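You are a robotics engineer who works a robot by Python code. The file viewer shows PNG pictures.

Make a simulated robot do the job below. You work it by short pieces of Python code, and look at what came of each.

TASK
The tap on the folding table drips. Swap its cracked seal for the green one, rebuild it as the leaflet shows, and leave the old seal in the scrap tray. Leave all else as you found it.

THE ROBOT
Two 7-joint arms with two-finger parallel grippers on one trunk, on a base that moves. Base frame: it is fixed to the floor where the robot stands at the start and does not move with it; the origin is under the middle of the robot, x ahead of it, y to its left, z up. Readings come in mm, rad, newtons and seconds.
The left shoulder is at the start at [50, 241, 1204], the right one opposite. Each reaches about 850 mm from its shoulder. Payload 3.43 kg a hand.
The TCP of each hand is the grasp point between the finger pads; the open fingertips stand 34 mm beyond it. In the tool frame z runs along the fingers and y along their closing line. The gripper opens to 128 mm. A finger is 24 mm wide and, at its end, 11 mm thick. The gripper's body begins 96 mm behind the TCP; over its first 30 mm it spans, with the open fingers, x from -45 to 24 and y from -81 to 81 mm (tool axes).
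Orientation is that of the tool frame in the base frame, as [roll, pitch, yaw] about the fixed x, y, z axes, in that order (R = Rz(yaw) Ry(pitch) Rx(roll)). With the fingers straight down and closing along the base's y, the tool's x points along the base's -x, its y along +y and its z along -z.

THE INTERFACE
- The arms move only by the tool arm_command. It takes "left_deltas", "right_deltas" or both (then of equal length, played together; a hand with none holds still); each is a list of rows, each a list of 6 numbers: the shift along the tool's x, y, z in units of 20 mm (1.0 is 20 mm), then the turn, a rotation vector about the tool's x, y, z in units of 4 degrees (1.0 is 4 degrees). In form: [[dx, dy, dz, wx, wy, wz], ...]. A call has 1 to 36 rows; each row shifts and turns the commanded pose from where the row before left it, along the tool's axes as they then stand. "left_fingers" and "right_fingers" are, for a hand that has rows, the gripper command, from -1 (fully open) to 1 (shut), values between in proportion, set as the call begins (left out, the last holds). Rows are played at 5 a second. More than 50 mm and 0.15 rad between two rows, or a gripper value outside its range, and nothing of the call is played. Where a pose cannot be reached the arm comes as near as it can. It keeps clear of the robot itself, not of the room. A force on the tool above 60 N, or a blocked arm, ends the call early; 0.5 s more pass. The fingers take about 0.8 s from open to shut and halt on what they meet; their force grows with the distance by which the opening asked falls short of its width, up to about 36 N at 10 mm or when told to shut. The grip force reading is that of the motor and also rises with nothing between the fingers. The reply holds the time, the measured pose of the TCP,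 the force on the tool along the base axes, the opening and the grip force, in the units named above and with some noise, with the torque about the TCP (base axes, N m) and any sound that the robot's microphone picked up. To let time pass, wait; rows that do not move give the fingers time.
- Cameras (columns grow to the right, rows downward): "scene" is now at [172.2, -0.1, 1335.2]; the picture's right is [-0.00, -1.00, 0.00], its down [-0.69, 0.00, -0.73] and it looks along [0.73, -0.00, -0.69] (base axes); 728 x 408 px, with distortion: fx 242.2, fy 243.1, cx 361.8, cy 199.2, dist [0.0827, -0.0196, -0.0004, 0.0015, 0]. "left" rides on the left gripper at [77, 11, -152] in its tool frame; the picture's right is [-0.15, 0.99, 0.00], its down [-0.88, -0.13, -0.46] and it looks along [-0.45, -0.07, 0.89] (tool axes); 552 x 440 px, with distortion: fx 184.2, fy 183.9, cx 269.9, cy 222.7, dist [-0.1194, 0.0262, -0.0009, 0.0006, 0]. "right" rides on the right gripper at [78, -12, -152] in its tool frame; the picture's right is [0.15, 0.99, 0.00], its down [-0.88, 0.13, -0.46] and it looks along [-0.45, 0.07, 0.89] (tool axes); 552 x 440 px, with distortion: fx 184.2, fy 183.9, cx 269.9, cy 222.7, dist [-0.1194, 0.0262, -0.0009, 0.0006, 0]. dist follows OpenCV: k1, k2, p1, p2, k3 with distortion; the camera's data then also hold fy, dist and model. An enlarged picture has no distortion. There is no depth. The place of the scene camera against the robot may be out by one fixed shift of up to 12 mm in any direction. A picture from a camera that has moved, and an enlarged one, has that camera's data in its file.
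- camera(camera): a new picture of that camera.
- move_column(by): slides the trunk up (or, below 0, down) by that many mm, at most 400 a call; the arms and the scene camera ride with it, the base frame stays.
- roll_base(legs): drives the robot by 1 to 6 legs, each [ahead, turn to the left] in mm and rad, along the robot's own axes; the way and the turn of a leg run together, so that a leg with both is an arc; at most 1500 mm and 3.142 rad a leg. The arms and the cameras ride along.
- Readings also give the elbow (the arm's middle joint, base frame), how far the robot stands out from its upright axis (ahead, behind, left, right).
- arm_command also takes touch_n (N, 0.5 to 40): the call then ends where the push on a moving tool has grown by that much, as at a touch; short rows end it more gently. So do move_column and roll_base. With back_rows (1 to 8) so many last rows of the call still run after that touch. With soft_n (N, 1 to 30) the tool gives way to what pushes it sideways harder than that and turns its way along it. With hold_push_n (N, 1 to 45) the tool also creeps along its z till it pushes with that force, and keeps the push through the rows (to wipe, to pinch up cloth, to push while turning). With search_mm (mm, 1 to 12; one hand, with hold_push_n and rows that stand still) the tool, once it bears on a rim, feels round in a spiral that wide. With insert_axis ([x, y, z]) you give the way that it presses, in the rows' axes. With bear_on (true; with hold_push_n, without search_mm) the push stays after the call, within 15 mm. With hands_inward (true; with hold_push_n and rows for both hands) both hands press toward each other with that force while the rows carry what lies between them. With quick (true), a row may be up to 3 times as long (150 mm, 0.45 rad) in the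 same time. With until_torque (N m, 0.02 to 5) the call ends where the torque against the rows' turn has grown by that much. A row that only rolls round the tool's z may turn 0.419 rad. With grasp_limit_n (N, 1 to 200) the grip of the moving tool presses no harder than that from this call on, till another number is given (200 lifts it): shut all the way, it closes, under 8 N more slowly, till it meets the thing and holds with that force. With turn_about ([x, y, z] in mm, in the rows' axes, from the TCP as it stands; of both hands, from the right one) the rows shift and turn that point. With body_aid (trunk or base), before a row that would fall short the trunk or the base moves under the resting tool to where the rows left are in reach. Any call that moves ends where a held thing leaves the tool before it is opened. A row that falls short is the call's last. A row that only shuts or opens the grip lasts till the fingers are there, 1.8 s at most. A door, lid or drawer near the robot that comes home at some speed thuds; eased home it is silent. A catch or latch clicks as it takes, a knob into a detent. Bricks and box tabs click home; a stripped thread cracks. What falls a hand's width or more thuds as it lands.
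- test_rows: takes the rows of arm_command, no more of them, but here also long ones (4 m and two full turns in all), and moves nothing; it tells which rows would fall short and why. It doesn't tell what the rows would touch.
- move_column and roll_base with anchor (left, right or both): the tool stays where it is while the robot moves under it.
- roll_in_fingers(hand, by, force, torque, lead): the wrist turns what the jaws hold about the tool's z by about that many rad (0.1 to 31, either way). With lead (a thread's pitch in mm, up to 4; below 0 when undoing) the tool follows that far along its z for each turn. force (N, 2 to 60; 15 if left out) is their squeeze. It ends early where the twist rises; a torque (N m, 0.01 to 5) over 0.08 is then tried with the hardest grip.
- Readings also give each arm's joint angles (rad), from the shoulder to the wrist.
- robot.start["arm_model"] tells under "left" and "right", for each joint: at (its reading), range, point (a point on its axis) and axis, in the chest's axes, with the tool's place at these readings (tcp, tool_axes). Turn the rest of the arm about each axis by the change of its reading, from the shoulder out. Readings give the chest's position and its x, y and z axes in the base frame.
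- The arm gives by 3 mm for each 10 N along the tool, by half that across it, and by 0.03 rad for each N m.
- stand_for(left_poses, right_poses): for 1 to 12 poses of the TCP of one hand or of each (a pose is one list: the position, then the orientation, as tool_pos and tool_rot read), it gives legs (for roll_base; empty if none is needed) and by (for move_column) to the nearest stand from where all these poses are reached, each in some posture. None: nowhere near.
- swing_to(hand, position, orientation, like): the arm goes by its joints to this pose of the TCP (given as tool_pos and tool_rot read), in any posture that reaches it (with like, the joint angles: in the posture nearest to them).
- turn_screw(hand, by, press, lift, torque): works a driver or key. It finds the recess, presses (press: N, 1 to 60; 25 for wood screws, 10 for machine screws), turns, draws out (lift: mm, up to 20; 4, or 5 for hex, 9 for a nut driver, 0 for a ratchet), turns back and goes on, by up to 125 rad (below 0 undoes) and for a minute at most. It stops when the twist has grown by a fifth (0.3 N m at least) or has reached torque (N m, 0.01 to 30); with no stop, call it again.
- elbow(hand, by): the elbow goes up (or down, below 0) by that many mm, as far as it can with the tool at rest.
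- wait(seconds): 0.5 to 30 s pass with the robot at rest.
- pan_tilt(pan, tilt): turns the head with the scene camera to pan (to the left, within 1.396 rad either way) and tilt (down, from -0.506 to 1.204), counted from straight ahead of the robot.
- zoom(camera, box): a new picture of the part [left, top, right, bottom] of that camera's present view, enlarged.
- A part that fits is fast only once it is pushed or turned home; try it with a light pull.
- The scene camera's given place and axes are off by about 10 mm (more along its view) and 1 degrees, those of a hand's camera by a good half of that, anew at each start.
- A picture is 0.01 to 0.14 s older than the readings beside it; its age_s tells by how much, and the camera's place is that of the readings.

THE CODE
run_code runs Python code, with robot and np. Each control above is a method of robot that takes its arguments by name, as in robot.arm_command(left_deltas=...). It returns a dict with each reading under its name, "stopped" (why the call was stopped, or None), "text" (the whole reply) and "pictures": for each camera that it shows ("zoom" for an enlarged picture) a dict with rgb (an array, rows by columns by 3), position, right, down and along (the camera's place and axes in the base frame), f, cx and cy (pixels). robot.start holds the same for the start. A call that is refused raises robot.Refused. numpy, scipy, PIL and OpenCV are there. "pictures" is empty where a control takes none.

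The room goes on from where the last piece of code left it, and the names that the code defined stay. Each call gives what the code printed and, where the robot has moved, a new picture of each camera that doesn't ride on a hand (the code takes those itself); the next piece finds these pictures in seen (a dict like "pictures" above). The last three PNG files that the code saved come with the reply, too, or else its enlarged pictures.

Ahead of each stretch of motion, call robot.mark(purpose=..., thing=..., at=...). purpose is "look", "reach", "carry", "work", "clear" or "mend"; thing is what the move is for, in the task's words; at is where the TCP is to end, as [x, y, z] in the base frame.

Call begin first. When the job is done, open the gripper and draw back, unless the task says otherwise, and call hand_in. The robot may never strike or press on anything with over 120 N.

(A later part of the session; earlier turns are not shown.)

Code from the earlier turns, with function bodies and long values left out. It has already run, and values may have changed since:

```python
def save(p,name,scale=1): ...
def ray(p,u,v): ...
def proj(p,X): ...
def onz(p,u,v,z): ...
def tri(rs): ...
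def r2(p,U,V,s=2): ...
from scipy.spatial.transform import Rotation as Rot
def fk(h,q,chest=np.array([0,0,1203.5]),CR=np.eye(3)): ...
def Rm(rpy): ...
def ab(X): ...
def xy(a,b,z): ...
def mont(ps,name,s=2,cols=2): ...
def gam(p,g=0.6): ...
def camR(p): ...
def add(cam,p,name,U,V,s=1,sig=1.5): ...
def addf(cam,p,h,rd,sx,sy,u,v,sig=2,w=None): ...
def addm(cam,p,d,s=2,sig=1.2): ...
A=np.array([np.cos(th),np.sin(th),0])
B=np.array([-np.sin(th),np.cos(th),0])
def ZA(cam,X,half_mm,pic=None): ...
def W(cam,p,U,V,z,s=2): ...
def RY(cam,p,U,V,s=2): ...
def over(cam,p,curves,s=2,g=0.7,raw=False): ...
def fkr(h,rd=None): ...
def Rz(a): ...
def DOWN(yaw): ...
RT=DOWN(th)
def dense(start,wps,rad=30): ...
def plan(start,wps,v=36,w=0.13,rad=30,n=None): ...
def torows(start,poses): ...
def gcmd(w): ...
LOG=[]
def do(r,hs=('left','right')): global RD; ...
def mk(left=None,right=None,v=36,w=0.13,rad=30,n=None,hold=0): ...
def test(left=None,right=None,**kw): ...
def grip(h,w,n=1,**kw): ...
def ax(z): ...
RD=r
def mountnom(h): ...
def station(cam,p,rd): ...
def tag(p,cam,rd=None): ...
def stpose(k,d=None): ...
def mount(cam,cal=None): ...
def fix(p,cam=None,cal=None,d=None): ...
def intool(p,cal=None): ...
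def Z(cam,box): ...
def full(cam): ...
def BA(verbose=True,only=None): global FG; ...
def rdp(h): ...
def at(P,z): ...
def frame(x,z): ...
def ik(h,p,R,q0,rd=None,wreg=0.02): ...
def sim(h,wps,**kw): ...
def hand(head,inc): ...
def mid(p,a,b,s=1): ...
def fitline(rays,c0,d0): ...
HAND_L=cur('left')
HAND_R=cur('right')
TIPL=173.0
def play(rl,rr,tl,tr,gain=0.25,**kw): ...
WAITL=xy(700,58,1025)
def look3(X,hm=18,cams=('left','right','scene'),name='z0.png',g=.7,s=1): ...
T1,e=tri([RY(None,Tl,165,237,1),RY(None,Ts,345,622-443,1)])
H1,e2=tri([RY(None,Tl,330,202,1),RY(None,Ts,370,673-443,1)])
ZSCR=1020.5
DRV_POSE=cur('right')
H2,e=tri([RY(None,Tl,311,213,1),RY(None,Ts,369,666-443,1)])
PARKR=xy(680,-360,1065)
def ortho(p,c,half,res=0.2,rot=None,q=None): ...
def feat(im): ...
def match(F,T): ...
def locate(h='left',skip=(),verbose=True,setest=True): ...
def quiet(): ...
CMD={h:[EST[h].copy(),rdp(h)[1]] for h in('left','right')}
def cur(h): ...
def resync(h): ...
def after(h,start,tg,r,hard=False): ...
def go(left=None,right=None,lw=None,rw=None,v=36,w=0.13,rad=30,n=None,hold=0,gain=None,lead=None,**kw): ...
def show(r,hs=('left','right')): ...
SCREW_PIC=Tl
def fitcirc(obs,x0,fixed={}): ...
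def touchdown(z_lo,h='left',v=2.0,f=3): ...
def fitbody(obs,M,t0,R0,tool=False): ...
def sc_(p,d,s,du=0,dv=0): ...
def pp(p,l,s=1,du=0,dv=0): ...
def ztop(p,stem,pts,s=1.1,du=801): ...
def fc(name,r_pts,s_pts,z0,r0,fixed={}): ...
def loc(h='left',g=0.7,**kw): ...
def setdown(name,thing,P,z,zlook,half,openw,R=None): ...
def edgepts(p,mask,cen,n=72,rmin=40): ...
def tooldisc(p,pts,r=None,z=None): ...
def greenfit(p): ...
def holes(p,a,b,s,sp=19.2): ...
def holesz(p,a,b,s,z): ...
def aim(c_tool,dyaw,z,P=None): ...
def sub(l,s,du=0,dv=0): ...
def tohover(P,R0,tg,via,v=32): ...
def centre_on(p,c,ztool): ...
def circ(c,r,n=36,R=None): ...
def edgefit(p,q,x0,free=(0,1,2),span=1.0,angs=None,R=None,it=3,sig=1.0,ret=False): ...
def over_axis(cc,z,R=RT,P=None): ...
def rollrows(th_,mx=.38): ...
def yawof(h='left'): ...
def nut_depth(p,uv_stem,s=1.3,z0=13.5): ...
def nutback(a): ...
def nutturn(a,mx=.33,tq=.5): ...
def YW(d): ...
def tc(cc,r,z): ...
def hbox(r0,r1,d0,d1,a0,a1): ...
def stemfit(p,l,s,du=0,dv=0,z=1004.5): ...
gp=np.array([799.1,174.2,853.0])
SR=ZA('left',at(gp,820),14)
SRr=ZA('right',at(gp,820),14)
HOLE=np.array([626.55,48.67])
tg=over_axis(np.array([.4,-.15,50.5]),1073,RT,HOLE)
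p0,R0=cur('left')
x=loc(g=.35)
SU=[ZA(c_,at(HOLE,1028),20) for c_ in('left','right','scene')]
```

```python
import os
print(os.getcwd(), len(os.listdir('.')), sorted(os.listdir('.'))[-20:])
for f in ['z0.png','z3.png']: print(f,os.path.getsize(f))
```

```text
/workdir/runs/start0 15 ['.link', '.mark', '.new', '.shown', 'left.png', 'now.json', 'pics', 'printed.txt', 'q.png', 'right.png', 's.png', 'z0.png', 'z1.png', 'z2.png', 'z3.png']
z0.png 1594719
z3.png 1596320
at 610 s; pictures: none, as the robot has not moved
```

View /workdir/runs/start0/z3.png

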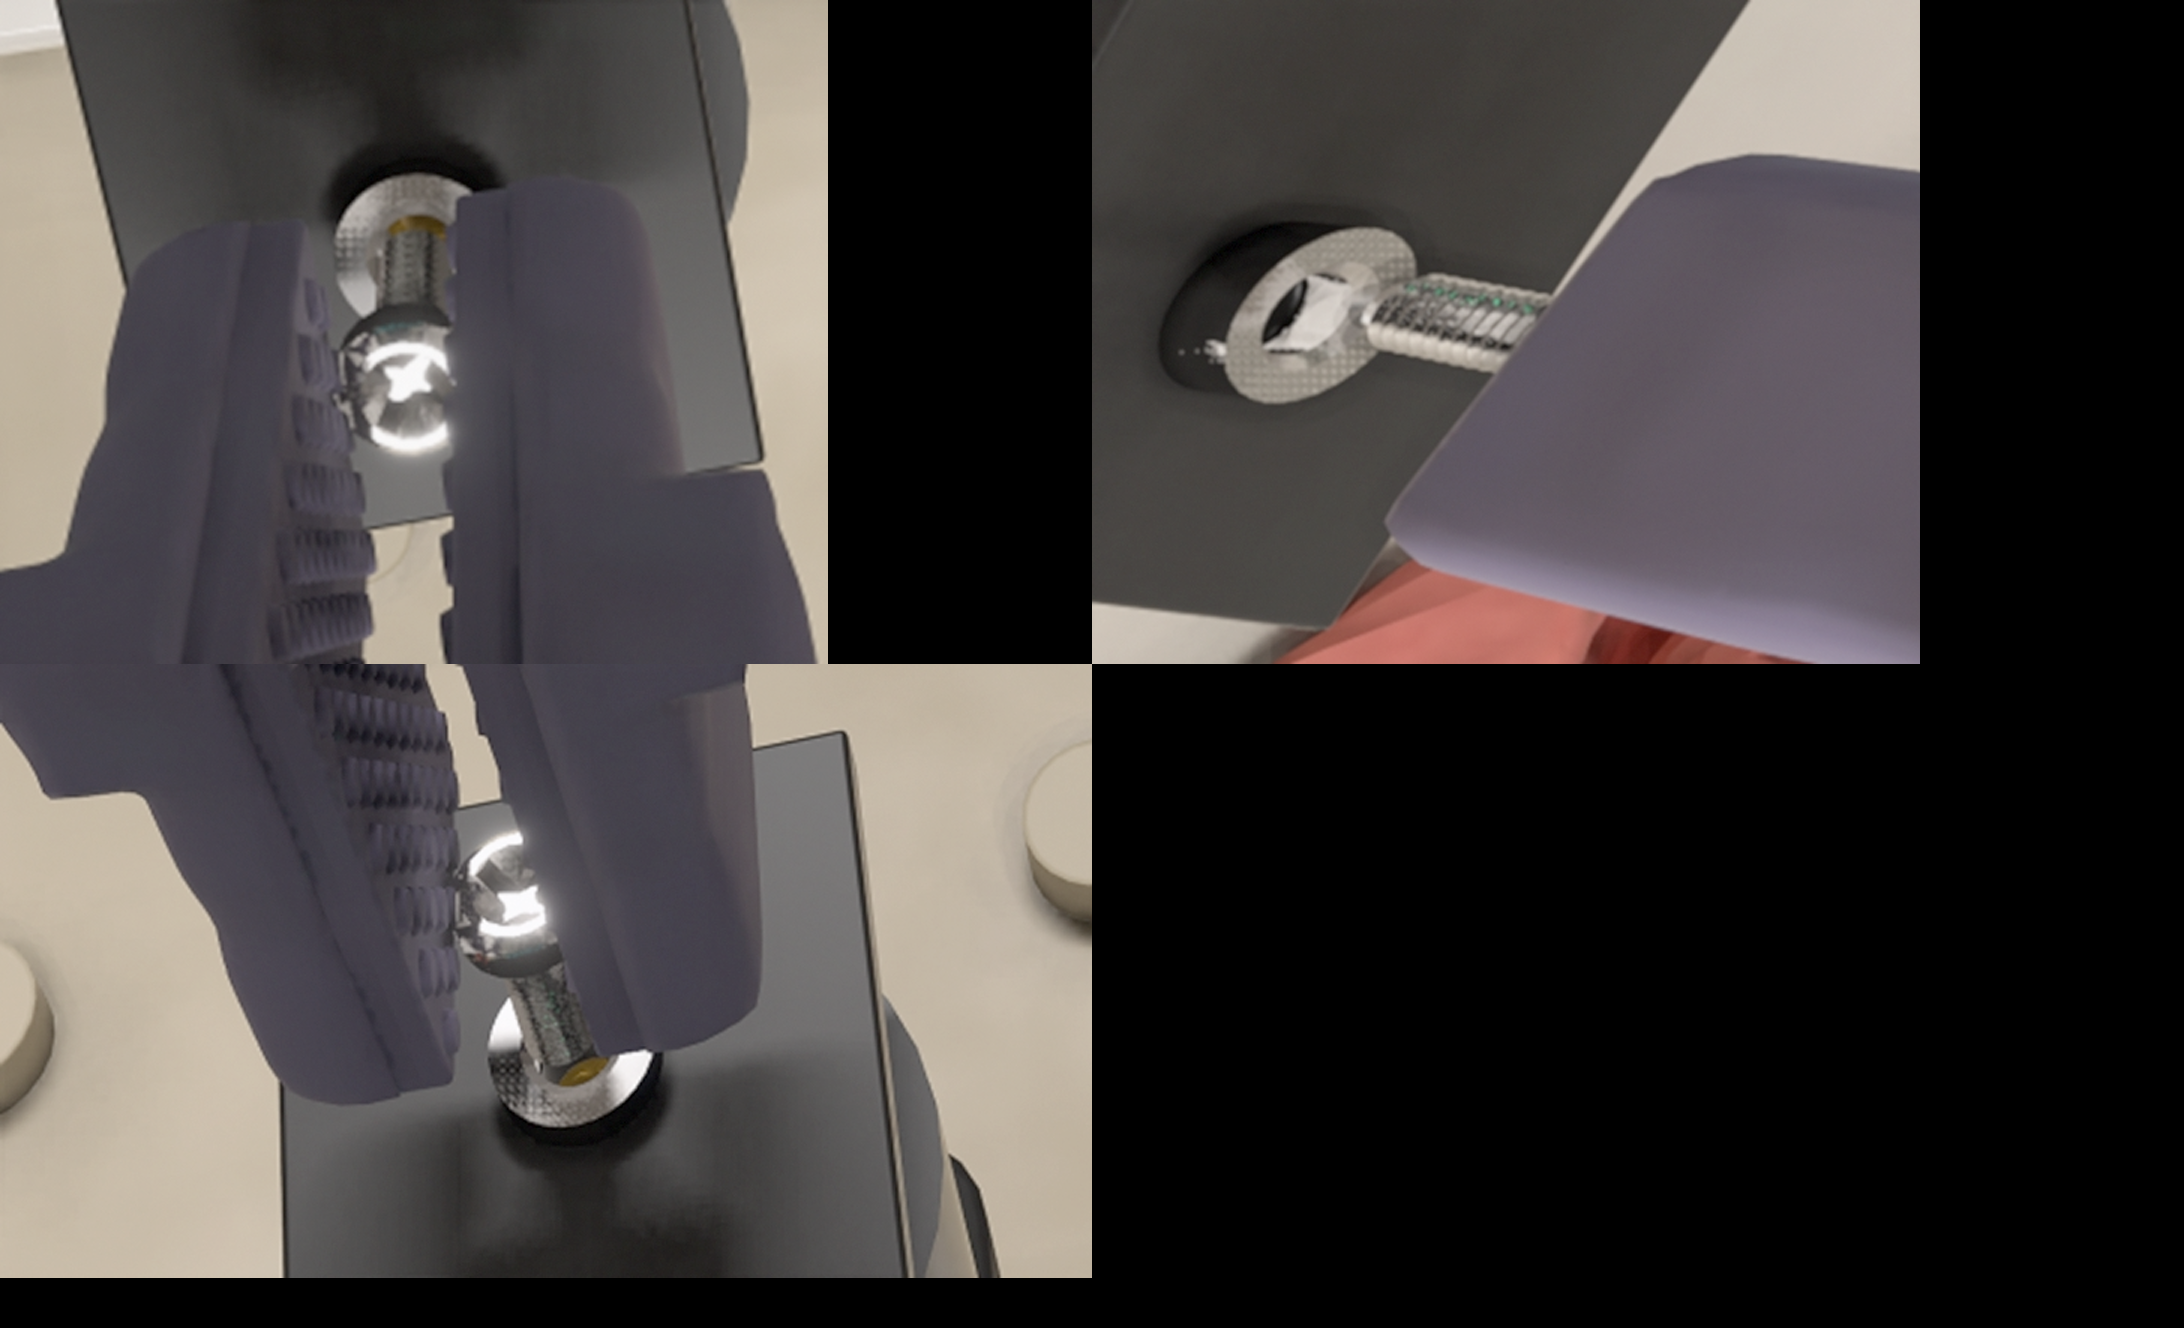

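```python
pl,pr=SU[0],SU[1]
hbL=W(None,pl,419,251,1016.3,1.5); print('boss left',hbL,edgefit(pl,fix(pl),[hbL[0],hbL[1],1016.3,5.9],free=(0,1),angs=list(range(100,290,5)),span=.8))
hbR=W(None,pr,1321-1092,315,1016.3,1.5); print('boss right',hbR)
off=np.array([626.38,48.62,1016.3])-hbR
def onb(p,u,v,s,b):
    o,d=RY(None,p,u,v,s); o=o+off; return o+d*(b-o@B)/(d@B)
b0=np.array([626.38,48.62,0])@B
tip=onb(pr,1394-1092,310,1.5,b0); sh=onb(pr,1520-1092,332,1.5,b0); print('tip',tip,'shank',sh,(sh-tip)/np.linalg.norm(sh-tip)@A)
q=intool(pl); o,d=ray(q,*sub([(408,396)],1.5)[0]); print('head in tool',o+d*(30.3-o[2])/d[2])
o,d=ray(q,*sub([(416,255)],1.5)[0]); print('tip in tool',o+d*(50.3-o[2])/d[2])
print('tip in tool (side)',x[1].T@(tip-x[0]))
quiet()
```

```text
boss left [ 625.94   48.68 1016.3 ] (array([ 626.25,   48.74, 1016.3 ,    5.9 ]), 0.046)
boss right [ 627.17   51.08 1016.3 ]
tip [ 625.34   48.31 1019.82] shank [ 625.31   48.3  1026.69] -0.004746129188295064
head in tool [ 0.79 -0.07 30.3 ]
tip in tool [ 2.09  0.39 50.3 ]
tip in tool (side) [ 0.99  0.06 52.07]
at 610 s; pictures: q.png
```

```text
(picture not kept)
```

```python
CMD['left'][0]=CMD['left'][0]+.45*(x[0]-CMD['left'][0])
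P1=np.array([627.5,48.95]); P2=np.array([628.35,49.25])
r=go([(at(P1,1070),RT,1),(at(P1,1065),RT,1),(at(P2,1057),RT,1),(at(P2,1051.5),RT)],v=2.2,touch_n=3)
x=loc(g=.5)
SV=look3(at(HOLE,1020),20,s=1.3)
```

```text
rows 12
t 613.1 STOPPED: stopped in row 11 (left hand): the force on the tool changed by as much as was asked; the commanded pose now lies on the row's line, as far along as the tool got chest z 1206.4
 left: pos [ 627.8   49.3 1054.7] z_ax [-0.003, -0.001, -1.0] yaw 16.54 F [0.2, 0.2, -0.1] T [-0.03, -0.01, -0.03] w 7.8 gf 35.4 elbow_ab [ 677.  158. 1261.] q [1.75, 0.51, -1.45, 2.14, 1.82, -1.66, 1.84]
   left reading-target [-0.55  0.05  3.2 ] rot err mrad [-1.42  2.71 -1.13]
loc left [ 629.01   49.13 1054.33] true-CMD [ 0.66 -0.12 -0.37] z_ax [-0.0011, -0.0016, -1.0] yaw 16.45
at 613 s; pictures: scene, z0.png
```

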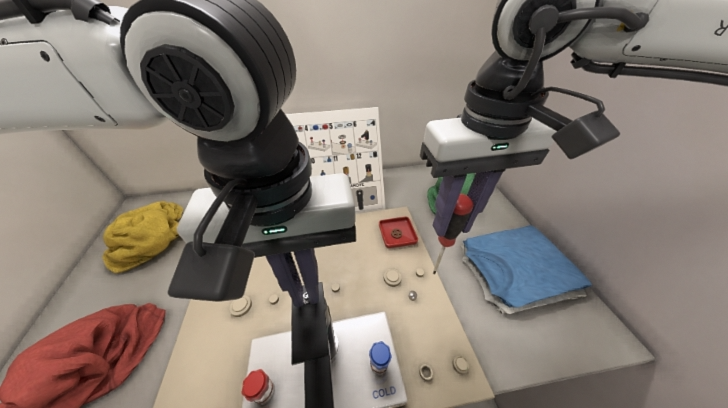

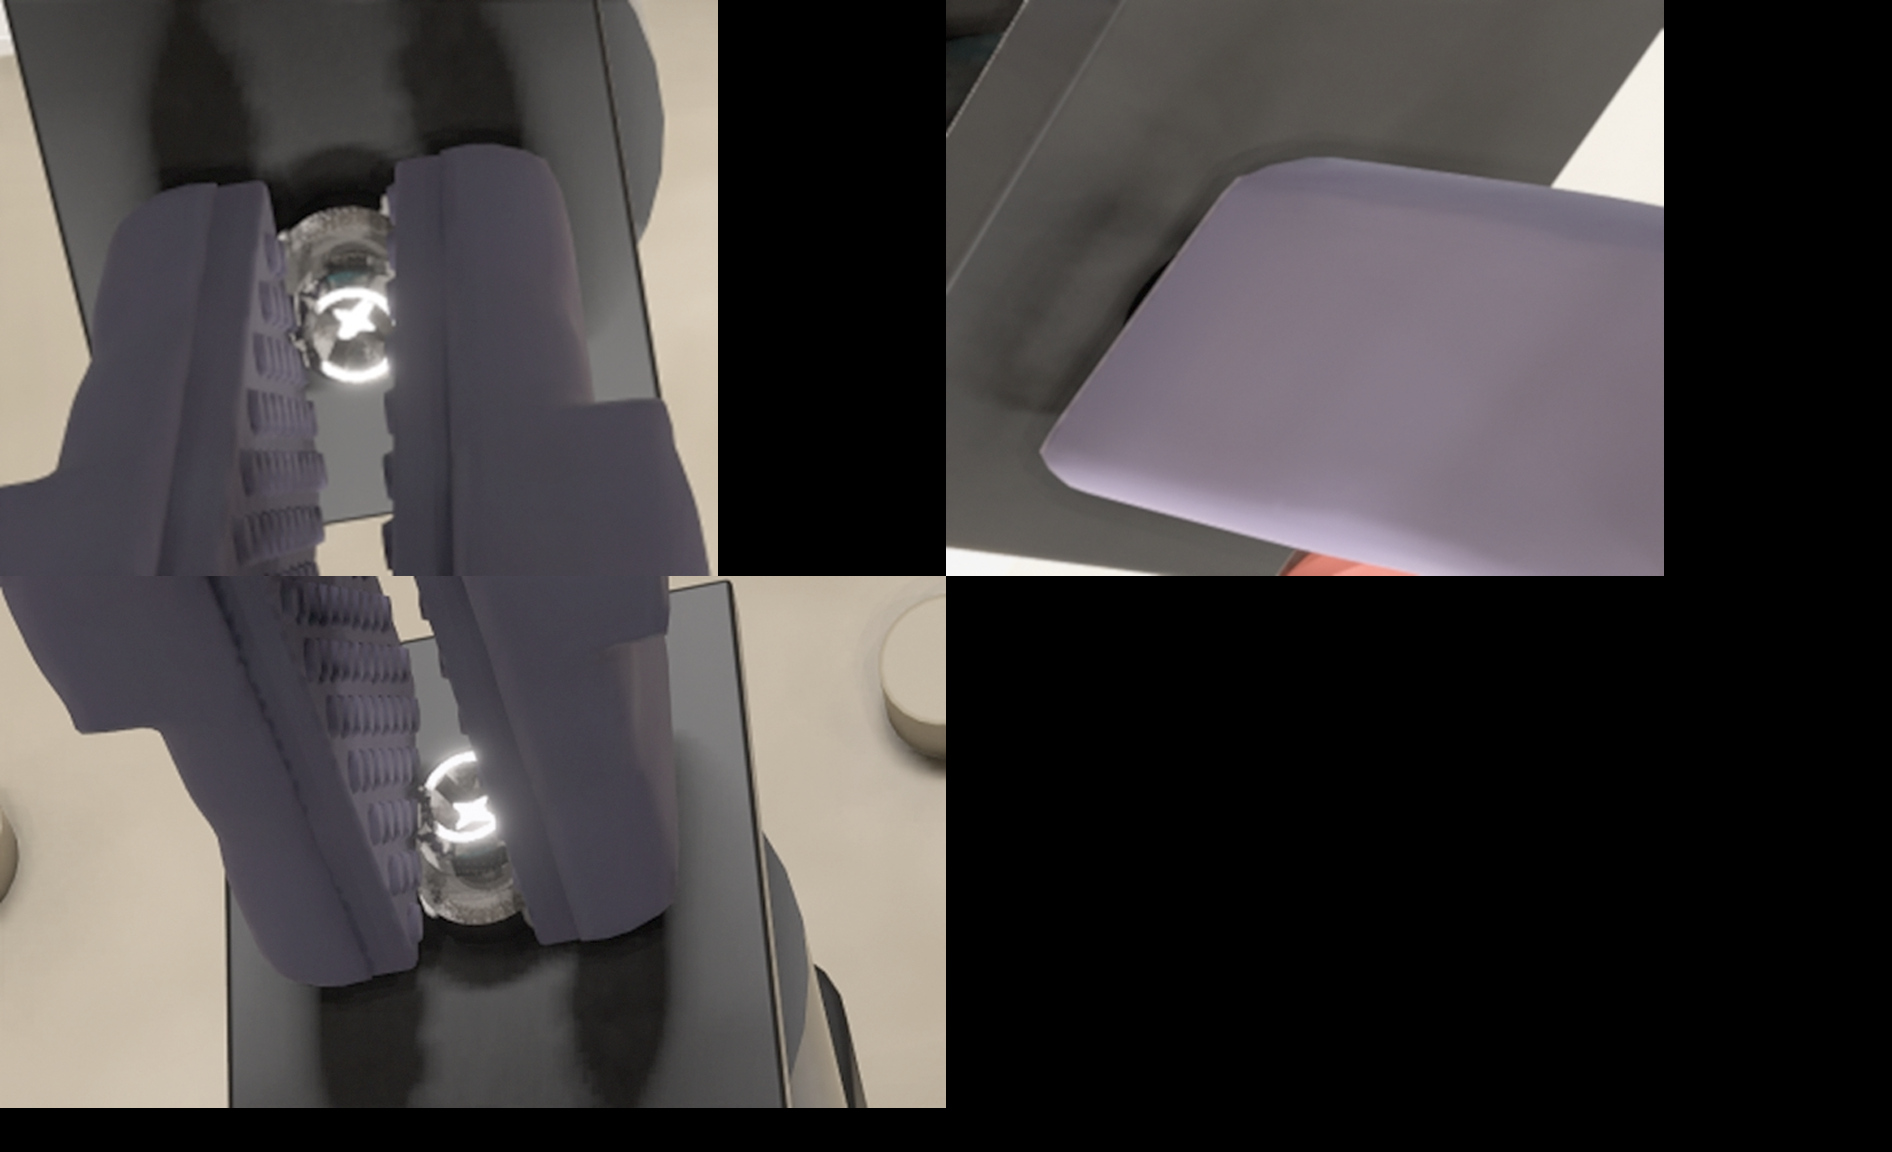

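```python
robot.mark(purpose="work",thing="lever screw",at=[628,49,1053.8])
n=26; w_=np.ones(n); w_[0]=w_[-1]=.5; w_=w_/w_.sum()*3.55
rows=[[0,0,0,0,0,float(np.degrees(a)/4)] for a in w_]
r=do(robot.arm_command(left_deltas=rows,hold_push_n=3.5,until_torque=.15,turn_about=[.85,-.05,35]),['left'])
print(' | '.join(l for l in r['text'].split('\n') if 'heard' in l or 'mean' in l))
SW=look3(at(HOLE,1020),20,s=1.3)
```

```text
t 618.7  chest z 1206.4
 left: pos [ 625.9   49.1 1053.4] z_ax [0.002, -0.001, -1.0] yaw 172.84 F [0.3, -0.2, 3.2] T [0.08, -0.02, 0.01] w 7.8 gf 35.7 elbow_ab [ 684.  143. 1197.] q [1.51, 0.45, -1.21, 2.15, 1.71, -1.88, -1.66]
at 619 s; pictures: scene, z0.png
```

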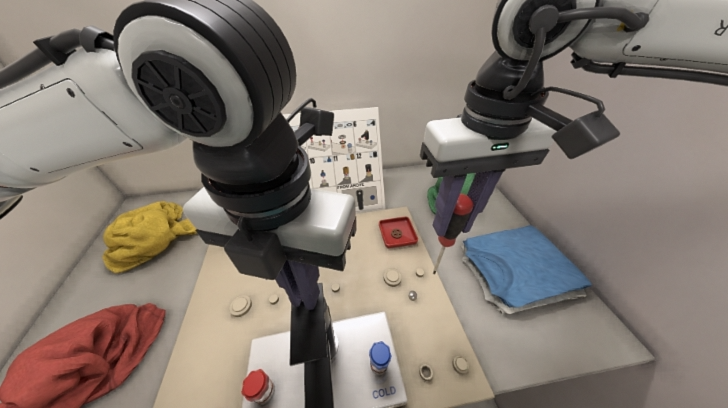

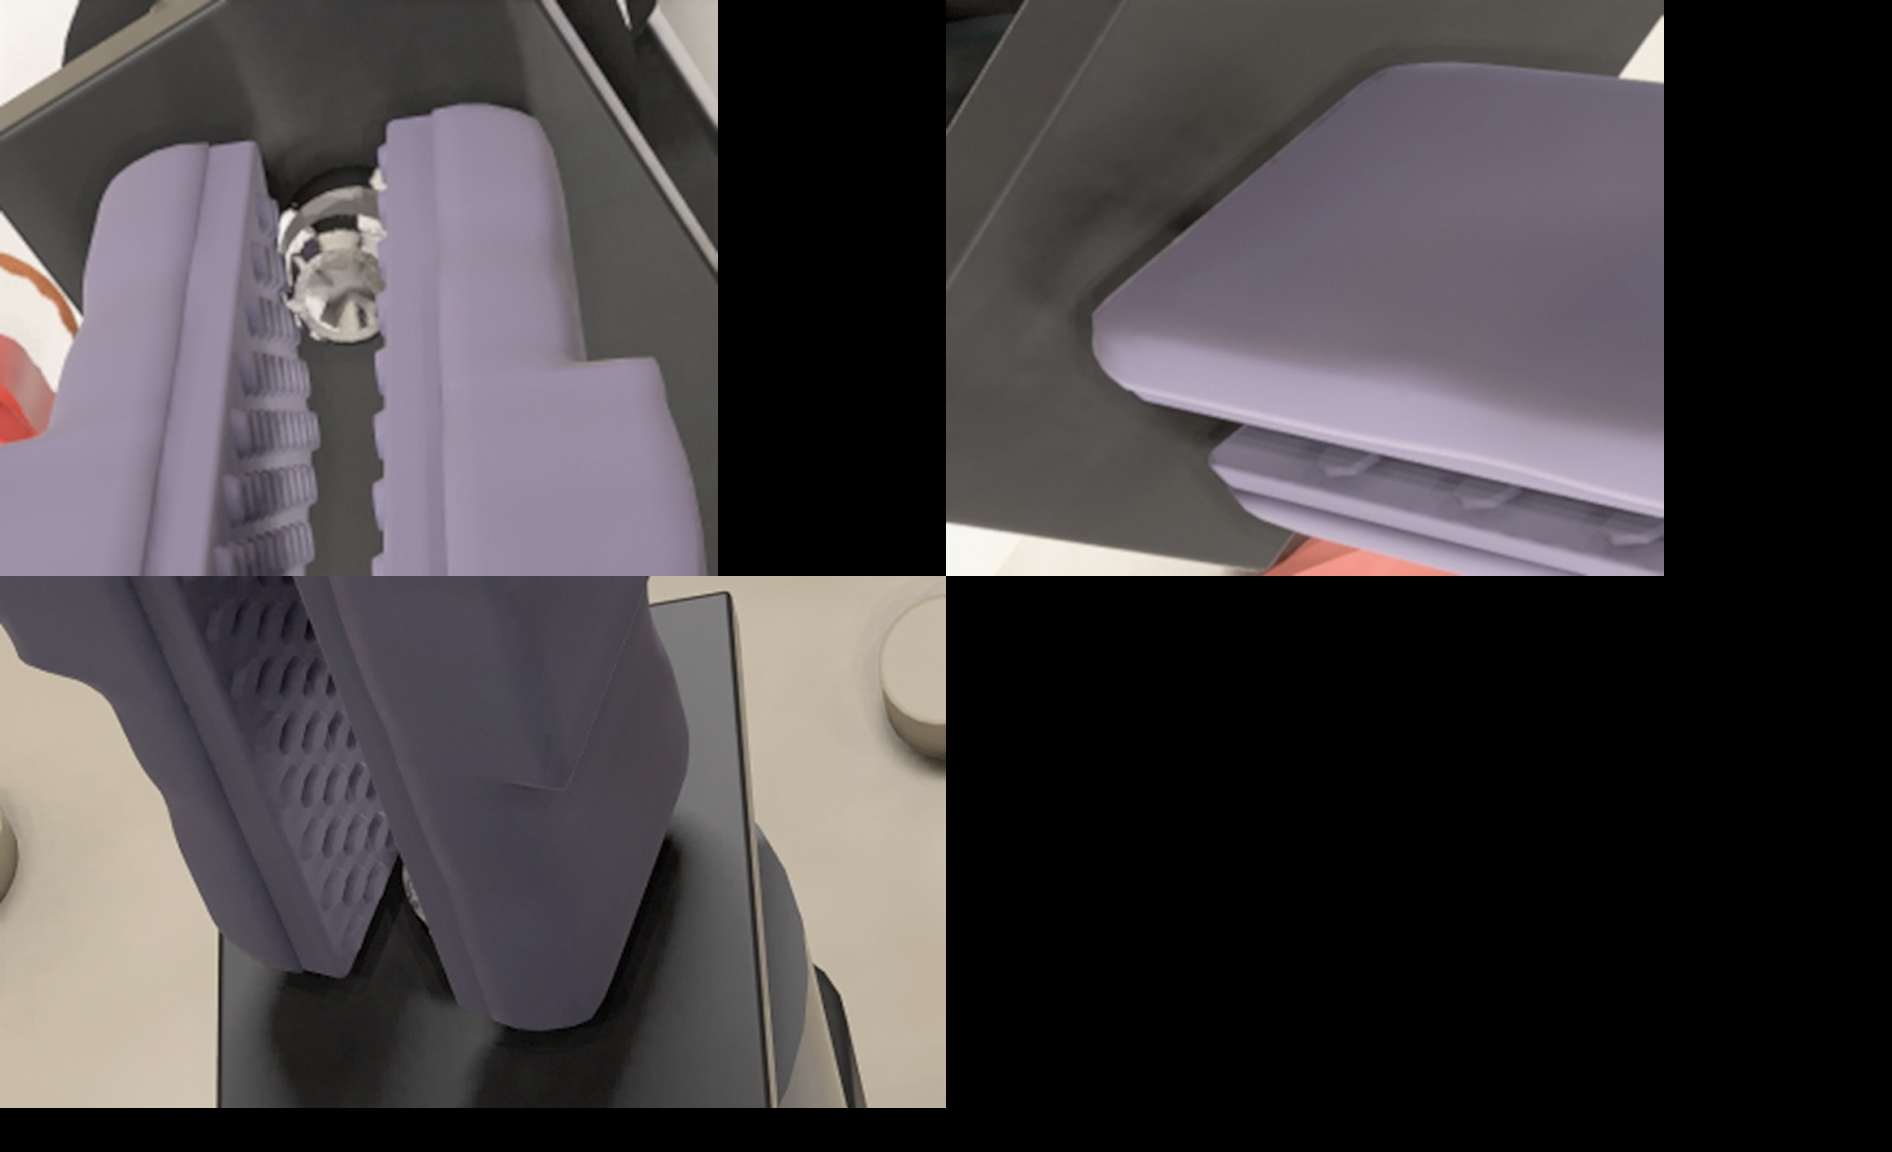

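```python
print(DRV_POSE[0],DRV_POSE[1].round(3),T1,H1,H2,WAITL,PARKR,ZSCR,TIPL)
for i in range(5,20):
    r=LOG[i]; ls=r['text'].split('\n'); ex=[l for l in ls if not any(l.startswith(k) for k in ('left','right','trunk','robot x','stands','chest','head'))]
    print(i,'L',r['left_tool_pos'],r['left_gripper_width'],'R',r['right_tool_pos'],r['right_tool_rot'],r['right_gripper_width'],r['right_joint angles'],r['chest position'][2],' | '.join(ex))
print(HAND_L[0],HAND_L[1].round(3)); print(HAND_R[0],HAND_R[1].round(3))
```

```text
[ 627.02   49.4  1198.47] [[-0.99 -0.1  -0.  ]
 [-0.1   0.99  0.  ]
 [ 0.    0.   -1.  ]] [ 626.54   49.76 1034.  ] [ 626.54   49.59 1020.51] [ 626.83   49.6  1022.3 ] [ 654.26  255.56 1025.  ] [ 754.51 -150.73 1065.  ] 1020.5 173.0
5 L [714.2, 299.5, 828.5] 26.5 R [752.6, -124.5, 829.4] [3.134, 0.002, -2.852] 16.9 [1.398, 0.529, -1.808, 1.756, -1.784, 1.276, -2.051] 1206.3 clock: 17.9 | stopped in row 4 (right hand): the force on the tool changed by as much as was asked; the commanded pose now lies on the row's line, as far along as the tool got
6 L [714.3, 299.4, 828.5] 26.5 R [752.6, -124.5, 829.4] [3.134, 0.002, -2.852] 16.9 [1.398, 0.529, -1.808, 1.756, -1.784, 1.278, -2.051] 1206.3 clock: 19.3 | stopped in row 4 (right hand): the force on the tool changed by as much as was asked; the commanded pose now lies on the row's line, as far along as the tool got
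7 L [714.3, 299.4, 828.5] 26.5 R [752.5, -124.2, 829.4] [-3.139, -0.001, -2.852] 29.7 [1.4, 0.52, -1.81, 1.752, -1.785, 1.285, -2.046] 1206.3 clock: 20.0
8 L [689.6, 83.3, 1149.0] 26.5 R [685.6, -46.6, 1226.2] [2.262, 0.004, 3.135] 52.4 [1.723, 0.864, -1.136, 2.079, -1.072, 1.117, -1.717] 1206.3 clock: 24.3
9 L [689.8, 83.6, 1148.7] 26.5 R [689.5, 28.0, 1168.1] [2.331, -0.005, -3.135] 52.4 [1.705, 0.628, -1.299, 2.032, -1.288, 1.021, -1.593] 1206.8 clock: 26.2
10 L [689.8, 83.6, 1148.9] 26.5 R [689.6, 27.8, 1168.1] [2.331, -0.005, -3.135] 28.9 [1.705, 0.628, -1.299, 2.032, -1.288, 1.023, -1.593] 1206.8 clock: 27.2
11 L [689.8, 83.5, 1149.0] 46.3 R [689.6, 28.0, 1167.7] [2.331, -0.005, -3.135] 28.9 [1.705, 0.628, -1.3, 2.032, -1.288, 1.023, -1.593] 1206.8 clock: 27.8
12 L [654.3, 256.1, 1022.9] 30.2 R [627.4, 49.2, 1206.9] [3.141, -0.002, -3.043] 28.9 [2.154, -0.014, -1.41, 1.473, -0.995, 1.751, -1.548] 1205.0 clock: 31.5
13 L [654.4, 256.2, 1023.3] 30.2 R [628.2, 48.9, 1198.2] [3.141, 0.0, -3.043] 28.9 [2.138, -0.005, -1.419, 1.501, -1.005, 1.733, -1.538] 1205.0 clock: 32.6
14 L [654.4, 256.3, 1023.2] 30.2 R [626.4, 48.1, 1197.8] [3.141, 0.006, -2.22] 28.9 [1.936, -0.056, -1.192, 1.515, -1.208, 1.922, -2.253] 1204.6 clock: 97.1 | turned: -18.309
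15 L [626.1, 50.9, 1072.6] 20.2 R [755.6, -151.1, 1063.2] [-3.137, -0.002, -2.854] 28.9 [1.883, 0.635, -1.655, 1.843, -1.302, 1.607, -2.122] 1205.3 clock: 100.3
16 L [628.2, 49.6, 1051.0] 20.2 R [755.7, -151.0, 1063.0] [-3.137, -0.002, -2.854] 28.9 [1.883, 0.635, -1.655, 1.843, -1.302, 1.607, -2.122] 1205.3 clock: 101.8
17 L [625.5, 49.1, 1051.6] 20.2 R [755.7, -151.0, 1063.0] [-3.137, -0.002, -2.854] 28.9 [1.883, 0.635, -1.655, 1.843, -1.302, 1.607, -2.122] 1205.3 clock: 102.7
18 L [627.0, 49.4, 1054.2] 14.9 R [755.9, -150.9, 1063.0] [-3.137, -0.002, -2.854] 28.9 [1.883, 0.635, -1.655, 1.841, -1.302, 1.607, -2.124] 1205.2 clock: 156.2 | fingers rolled: -12.601 | strokes: 5
19 L [626.2, 49.2, 1052.6] 14.9 R [755.9, -150.8, 1063.0] [-3.137, -0.002, -2.854] 28.9 [1.883, 0.635, -1.655, 1.841, -1.302, 1.607, -2.124] 1205.2 clock: 157.1
[ 689.5    82.85 1148.73] [[ 0.   -1.    0.  ]
 [-0.77 -0.   -0.64]
 [ 0.64  0.   -0.77]]
[ 689.81   27.   1168.33] [[-1.   -0.   -0.01]
 [-0.01  0.69  0.72]
 [ 0.01  0.72 -0.69]]
at 619 s; pictures: none, as the robot has not moved
```

```python
resync('left'); CMD['left'][0][2]-=1.0
p0,R0=cur('left'); pr,Rr=cur('right'); RD_=DOWN(0.1)
TD=np.array([628.8,48.9,1204.0])
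wl=[(at(p0,1078),YW(-168),12),(at(.5*(p0[:2]+WAITL[:2]),1072),YW(-75),40),(WAITL,RT)]
wr=[(at(pr,1215)+B*15,RT,50),(at(TD,1226)-B*25,RD_,15),(TD,RD_)]
test(wl,wr)
a=mk(wl,wr,30,.14,30,None,0)
def track(h,rows):
    p,R=cur(h); out=[]
    for r_ in rows:
        p=p+R@np.array(r_[:3])*20; R=R@Rot.from_rotvec(np.radians(np.array(r_[3:])*4)).as_matrix(); out.append((p.copy(),np.degrees(np.arctan2(-R[1,0],-R[0,0]))))
    return out
for (pl_,yl),(pr_,yr) in zip(track('left',a['left_deltas']),track('right',a['right_deltas'])): print(ab(pl_).round(0),round(yl),ab(pr_).round(0),round(np.linalg.norm((pl_-pr_)[:2])))
```

```text
every row is in reach
[ 614. -132. 1056.] 176 [ 680. -360. 1070.] 237
[ 614. -132. 1065.] -178 [ 680. -359. 1081.] 236
[ 615. -130. 1073.] -170 [ 680. -357. 1095.] 236
[ 617. -125. 1077.] -162 [ 680. -356. 1109.] 239
[ 620. -118. 1077.] -154 [ 680. -354. 1123.] 244
[ 624. -110. 1077.] -146 [ 680. -353. 1138.] 250
[ 628. -101. 1076.] -138 [ 680. -351. 1152.] 255
[ 631.  -93. 1076.] -130 [ 680. -350. 1166.] 261
[ 635.  -85. 1075.] -123 [ 680. -348. 1180.] 266
[ 639.  -77. 1075.] -115 [ 679. -342. 1193.] 268
[ 642.  -69. 1074.] -107 [ 676. -334. 1204.] 267
[ 646.  -61. 1073.] -99 [ 672. -323. 1212.] 263
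[ 649.  -53. 1072.] -91 [ 668. -310. 1216.] 257
[ 653.  -46. 1070.] -83 [ 664. -297. 1218.] 251
[ 657.  -38. 1068.] -75 [ 659. -283. 1219.] 246
[ 660.  -29. 1066.] -67 [ 655. -270. 1219.] 241
[ 664.  -21. 1063.] -59 [ 650. -257. 1220.] 236
[ 668.  -12. 1060.] -51 [ 646. -243. 1221.] 232
[ 672.   -4. 1056.] -44 [ 641. -230. 1222.] 228
[ 675.    4. 1052.] -36 [ 636. -216. 1223.] 224
[ 679.   12. 1048.] -28 [ 632. -203. 1223.] 220
[ 683.   20. 1044.] -20 [ 627. -190. 1224.] 217
[ 687.   28. 1040.] -12 [ 623. -176. 1225.] 214
[ 690.   37. 1036.] -4 [ 619. -163. 1225.] 212
[ 694.   45. 1032.] 4 [ 617. -150. 1219.] 210
[ 697.   52. 1028.] 11 [ 617. -140. 1211.] 209
[ 699.   57. 1026.] 15 [ 617. -135. 1206.] 208
[ 700.   58. 1025.] 17 [ 617. -133. 1204.] 208
at 619 s; pictures: scene
```

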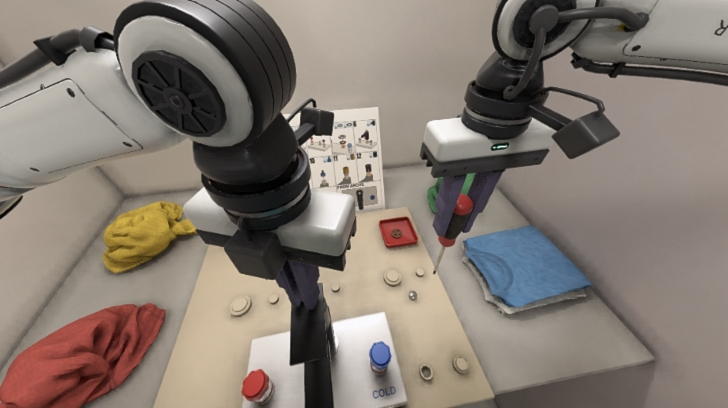

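```python
robot.mark(purpose="carry",thing="screwdriver to the lever screw",at=TD.tolist())
r=go(wl,wr,lw=30,v=30,w=.14,lead={'left':1,'right':1})
DA=[ZA(c_,at(HOLE,1026),16) for c_ in('left','right','scene')]
mont([gam(p,.7) for p in DA],'z0.png',1.3)
```

```text
rows 29
t 625.2  chest z 1206.5
 left: pos [ 654.6  255.5 1025.2] z_ax [-0.006, 0.006, -1.0] yaw 17.05 F [0.1, 0.1, -0.5] T [-0.01, 0.0, 0.03] w 29.7 gf 0.2 elbow_ab [ 570.  323. 1235.] q [1.79, 1.16, -1.63, 2.16, 1.72, -1.65, 1.19]
 right: pos [ 631.2   48.  1200.5] z_ax [0.002, 0.002, -1.0] yaw 5.65 F [0.2, -0.3, -0.6] T [0.02, -0.01, 0.03] w 28.8 gf 36.5 elbow_ab [ 535. -420. 1400.] q [2.24, 0.0, -1.53, 1.49, -0.9, 1.65, -1.61]
   left reading-target [ 0.34 -0.06  0.2 ] rot err mrad [6.11 6.03 7.85]
   right reading-target [ 2.4 -0.9 -3.5] rot err mrad [ 1.78 -1.83 -1.41]
at 625 s; pictures: scene, z0.png
```

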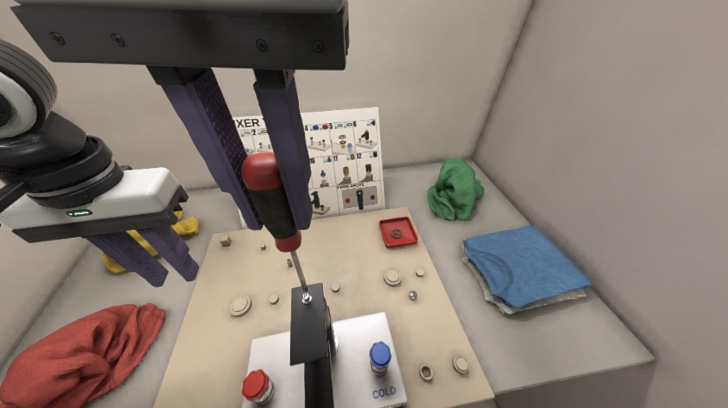

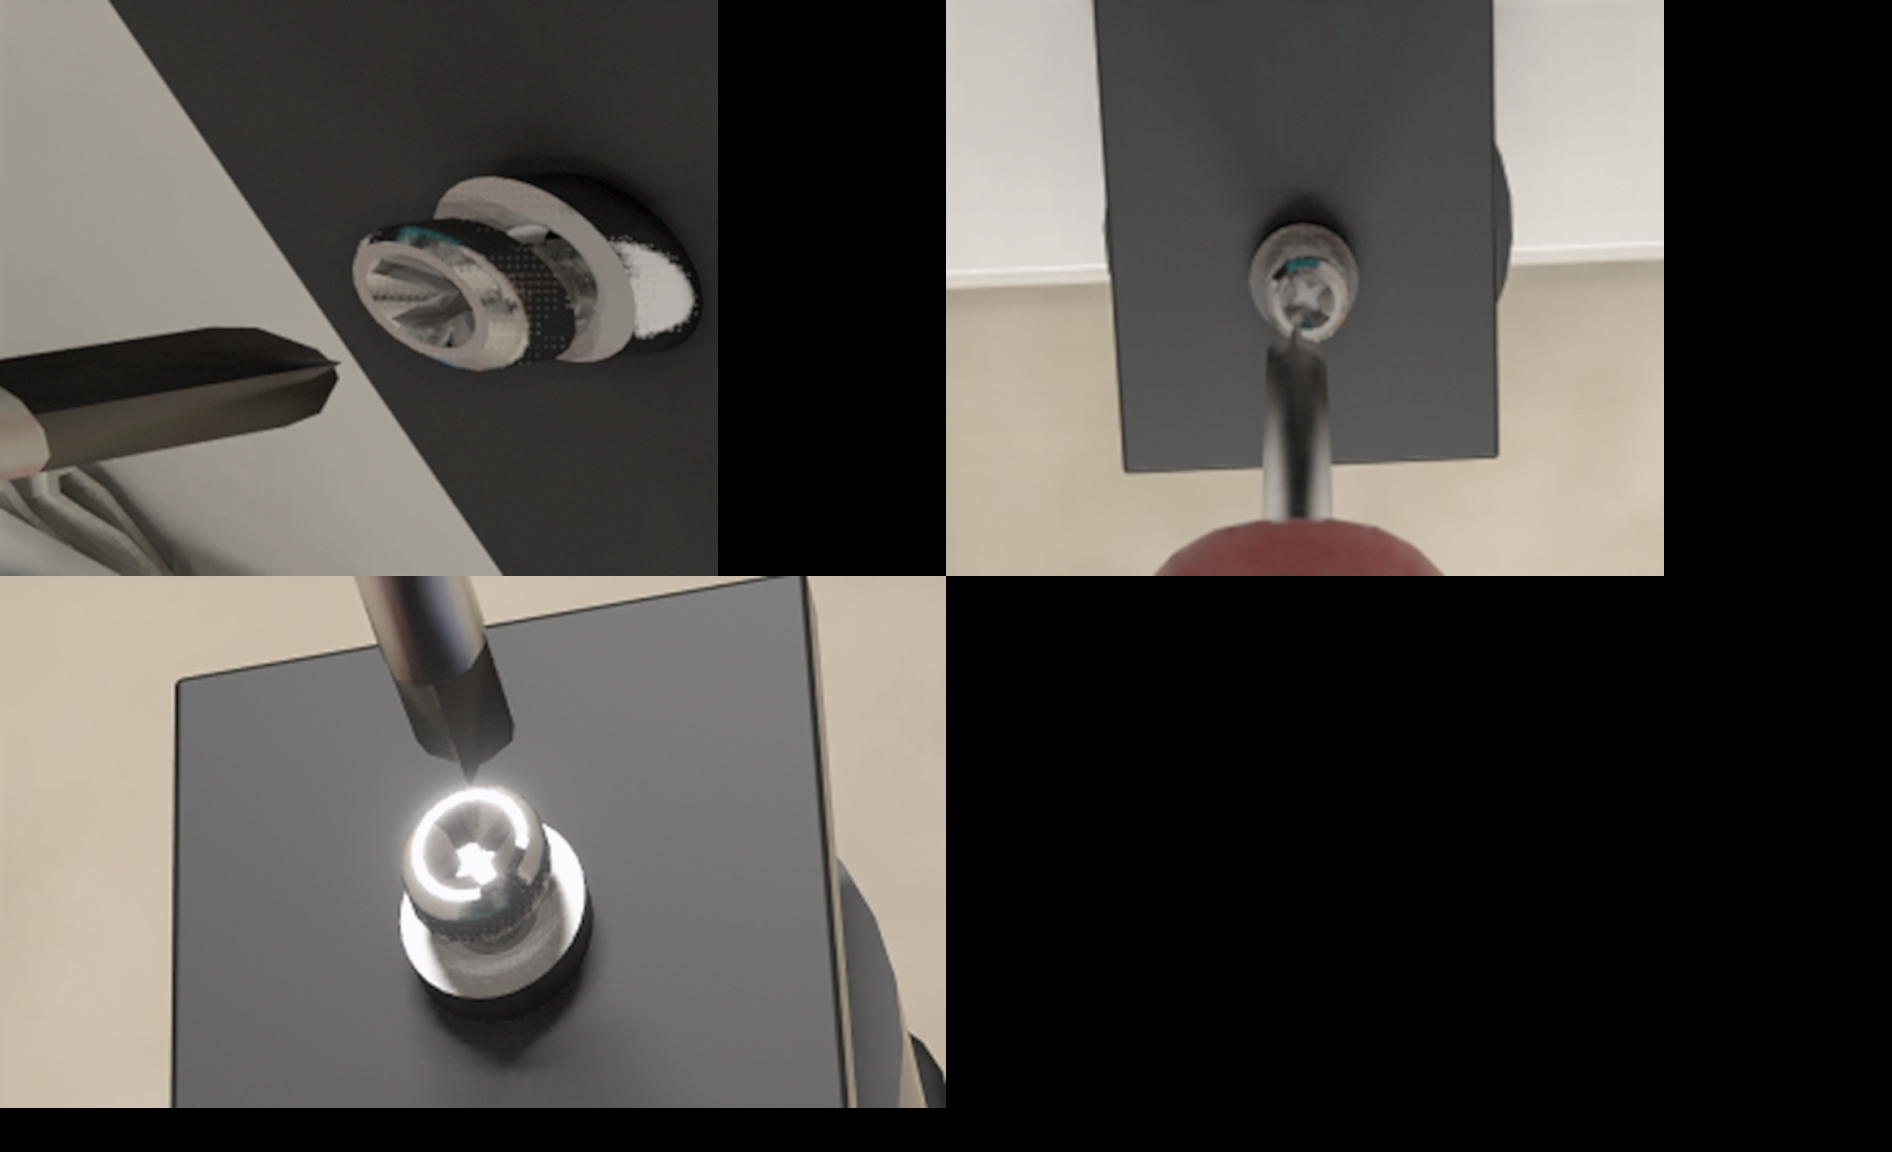

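```python
def T3(ps,uvs,s=1.3): return tri([RY(None,p,u,v,s) for p,(u,v) in zip(ps,uvs)])
hd,e1=T3(DA,[(421,301),(1306-946,301),(471,843-576)]); tp,e2=T3(DA,[(339,370),(1296-946,333),(471,772-576)])
bs,e3=T3(DA,[(535,269),(1304-946,277),(493,905-576)])
print(hd,e1,tp,e2,tp-hd,'boss',bs,e3)
quiet()
```

```text
[ 628.15   49.33 1023.11] [0.0, 0.1, 0.1] [ 630.81   49.01 1028.21] [0.7, 0.2, 0.5] [ 2.66 -0.32  5.11] boss [ 627.34   48.89 1016.02] [0.1, 0.1, 0.1]
at 625 s; pictures: q.png
```

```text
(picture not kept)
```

```python
pr,Rr=cur('right')
r=go(None,[(pr+np.array([-2.6,.3,0]),Rr)],n=2)
DB=[ZA(c_,at(HOLE,1026),16) for c_ in('left','scene')]
mont([gam(p,.7) for p in DB],'z1.png',1.0)
robot.mark(purpose="work",thing="lever screw",at=[628.6,48.5,1192])
r=do(robot.turn_screw(hand='right',by=34,press=10,lift=4),['right']); resync('right')
print(' | '.join(l for l in r['text'].split('\n') if not any(l.startswith(k) for k in ('left','right','trunk','robot x','stands','chest','head'))))
DC=[ZA(c_,at(HOLE,1024),16) for c_ in('left','right','scene')]
mont([gam(p,.7) for p in DC],'z0.png',1.3)
```

```text
rows 2
t 625.8  chest z 1206.5
 right: pos [ 628.4   48.1 1200.9] z_ax [0.002, 0.002, -1.0] yaw 5.65 F [-0.3, -0.6, -1.2] T [0.0, 0.0, -0.01] w 28.8 gf 35.5 elbow_ab [ 534. -419. 1400.] q [2.24, 0.01, -1.53, 1.5, -0.9, 1.65, -1.6]
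   right reading-target [ 1.72 -0.92 -2.4 ] rot err mrad [ 1.52 -1.56 -1.19]
t 681.6  chest z 1207.6
 right: pos [ 629.7   49.2 1196.1] z_ax [-0.006, -0.004, -1.0] yaw -142.82 F [-0.4, -0.7, -1.0] T [0.01, 0.02, -0.01] w 28.8 gf 36.1 elbow_ab [ 488. -402. 1452.] q [2.49, -0.03, -1.82, 1.5, -0.62, 1.46, 0.8]
  ['turned: 14.137']
clock: 681.6 | turned: 14.137
at 682 s; pictures: scene, z1.png, z0.png
```

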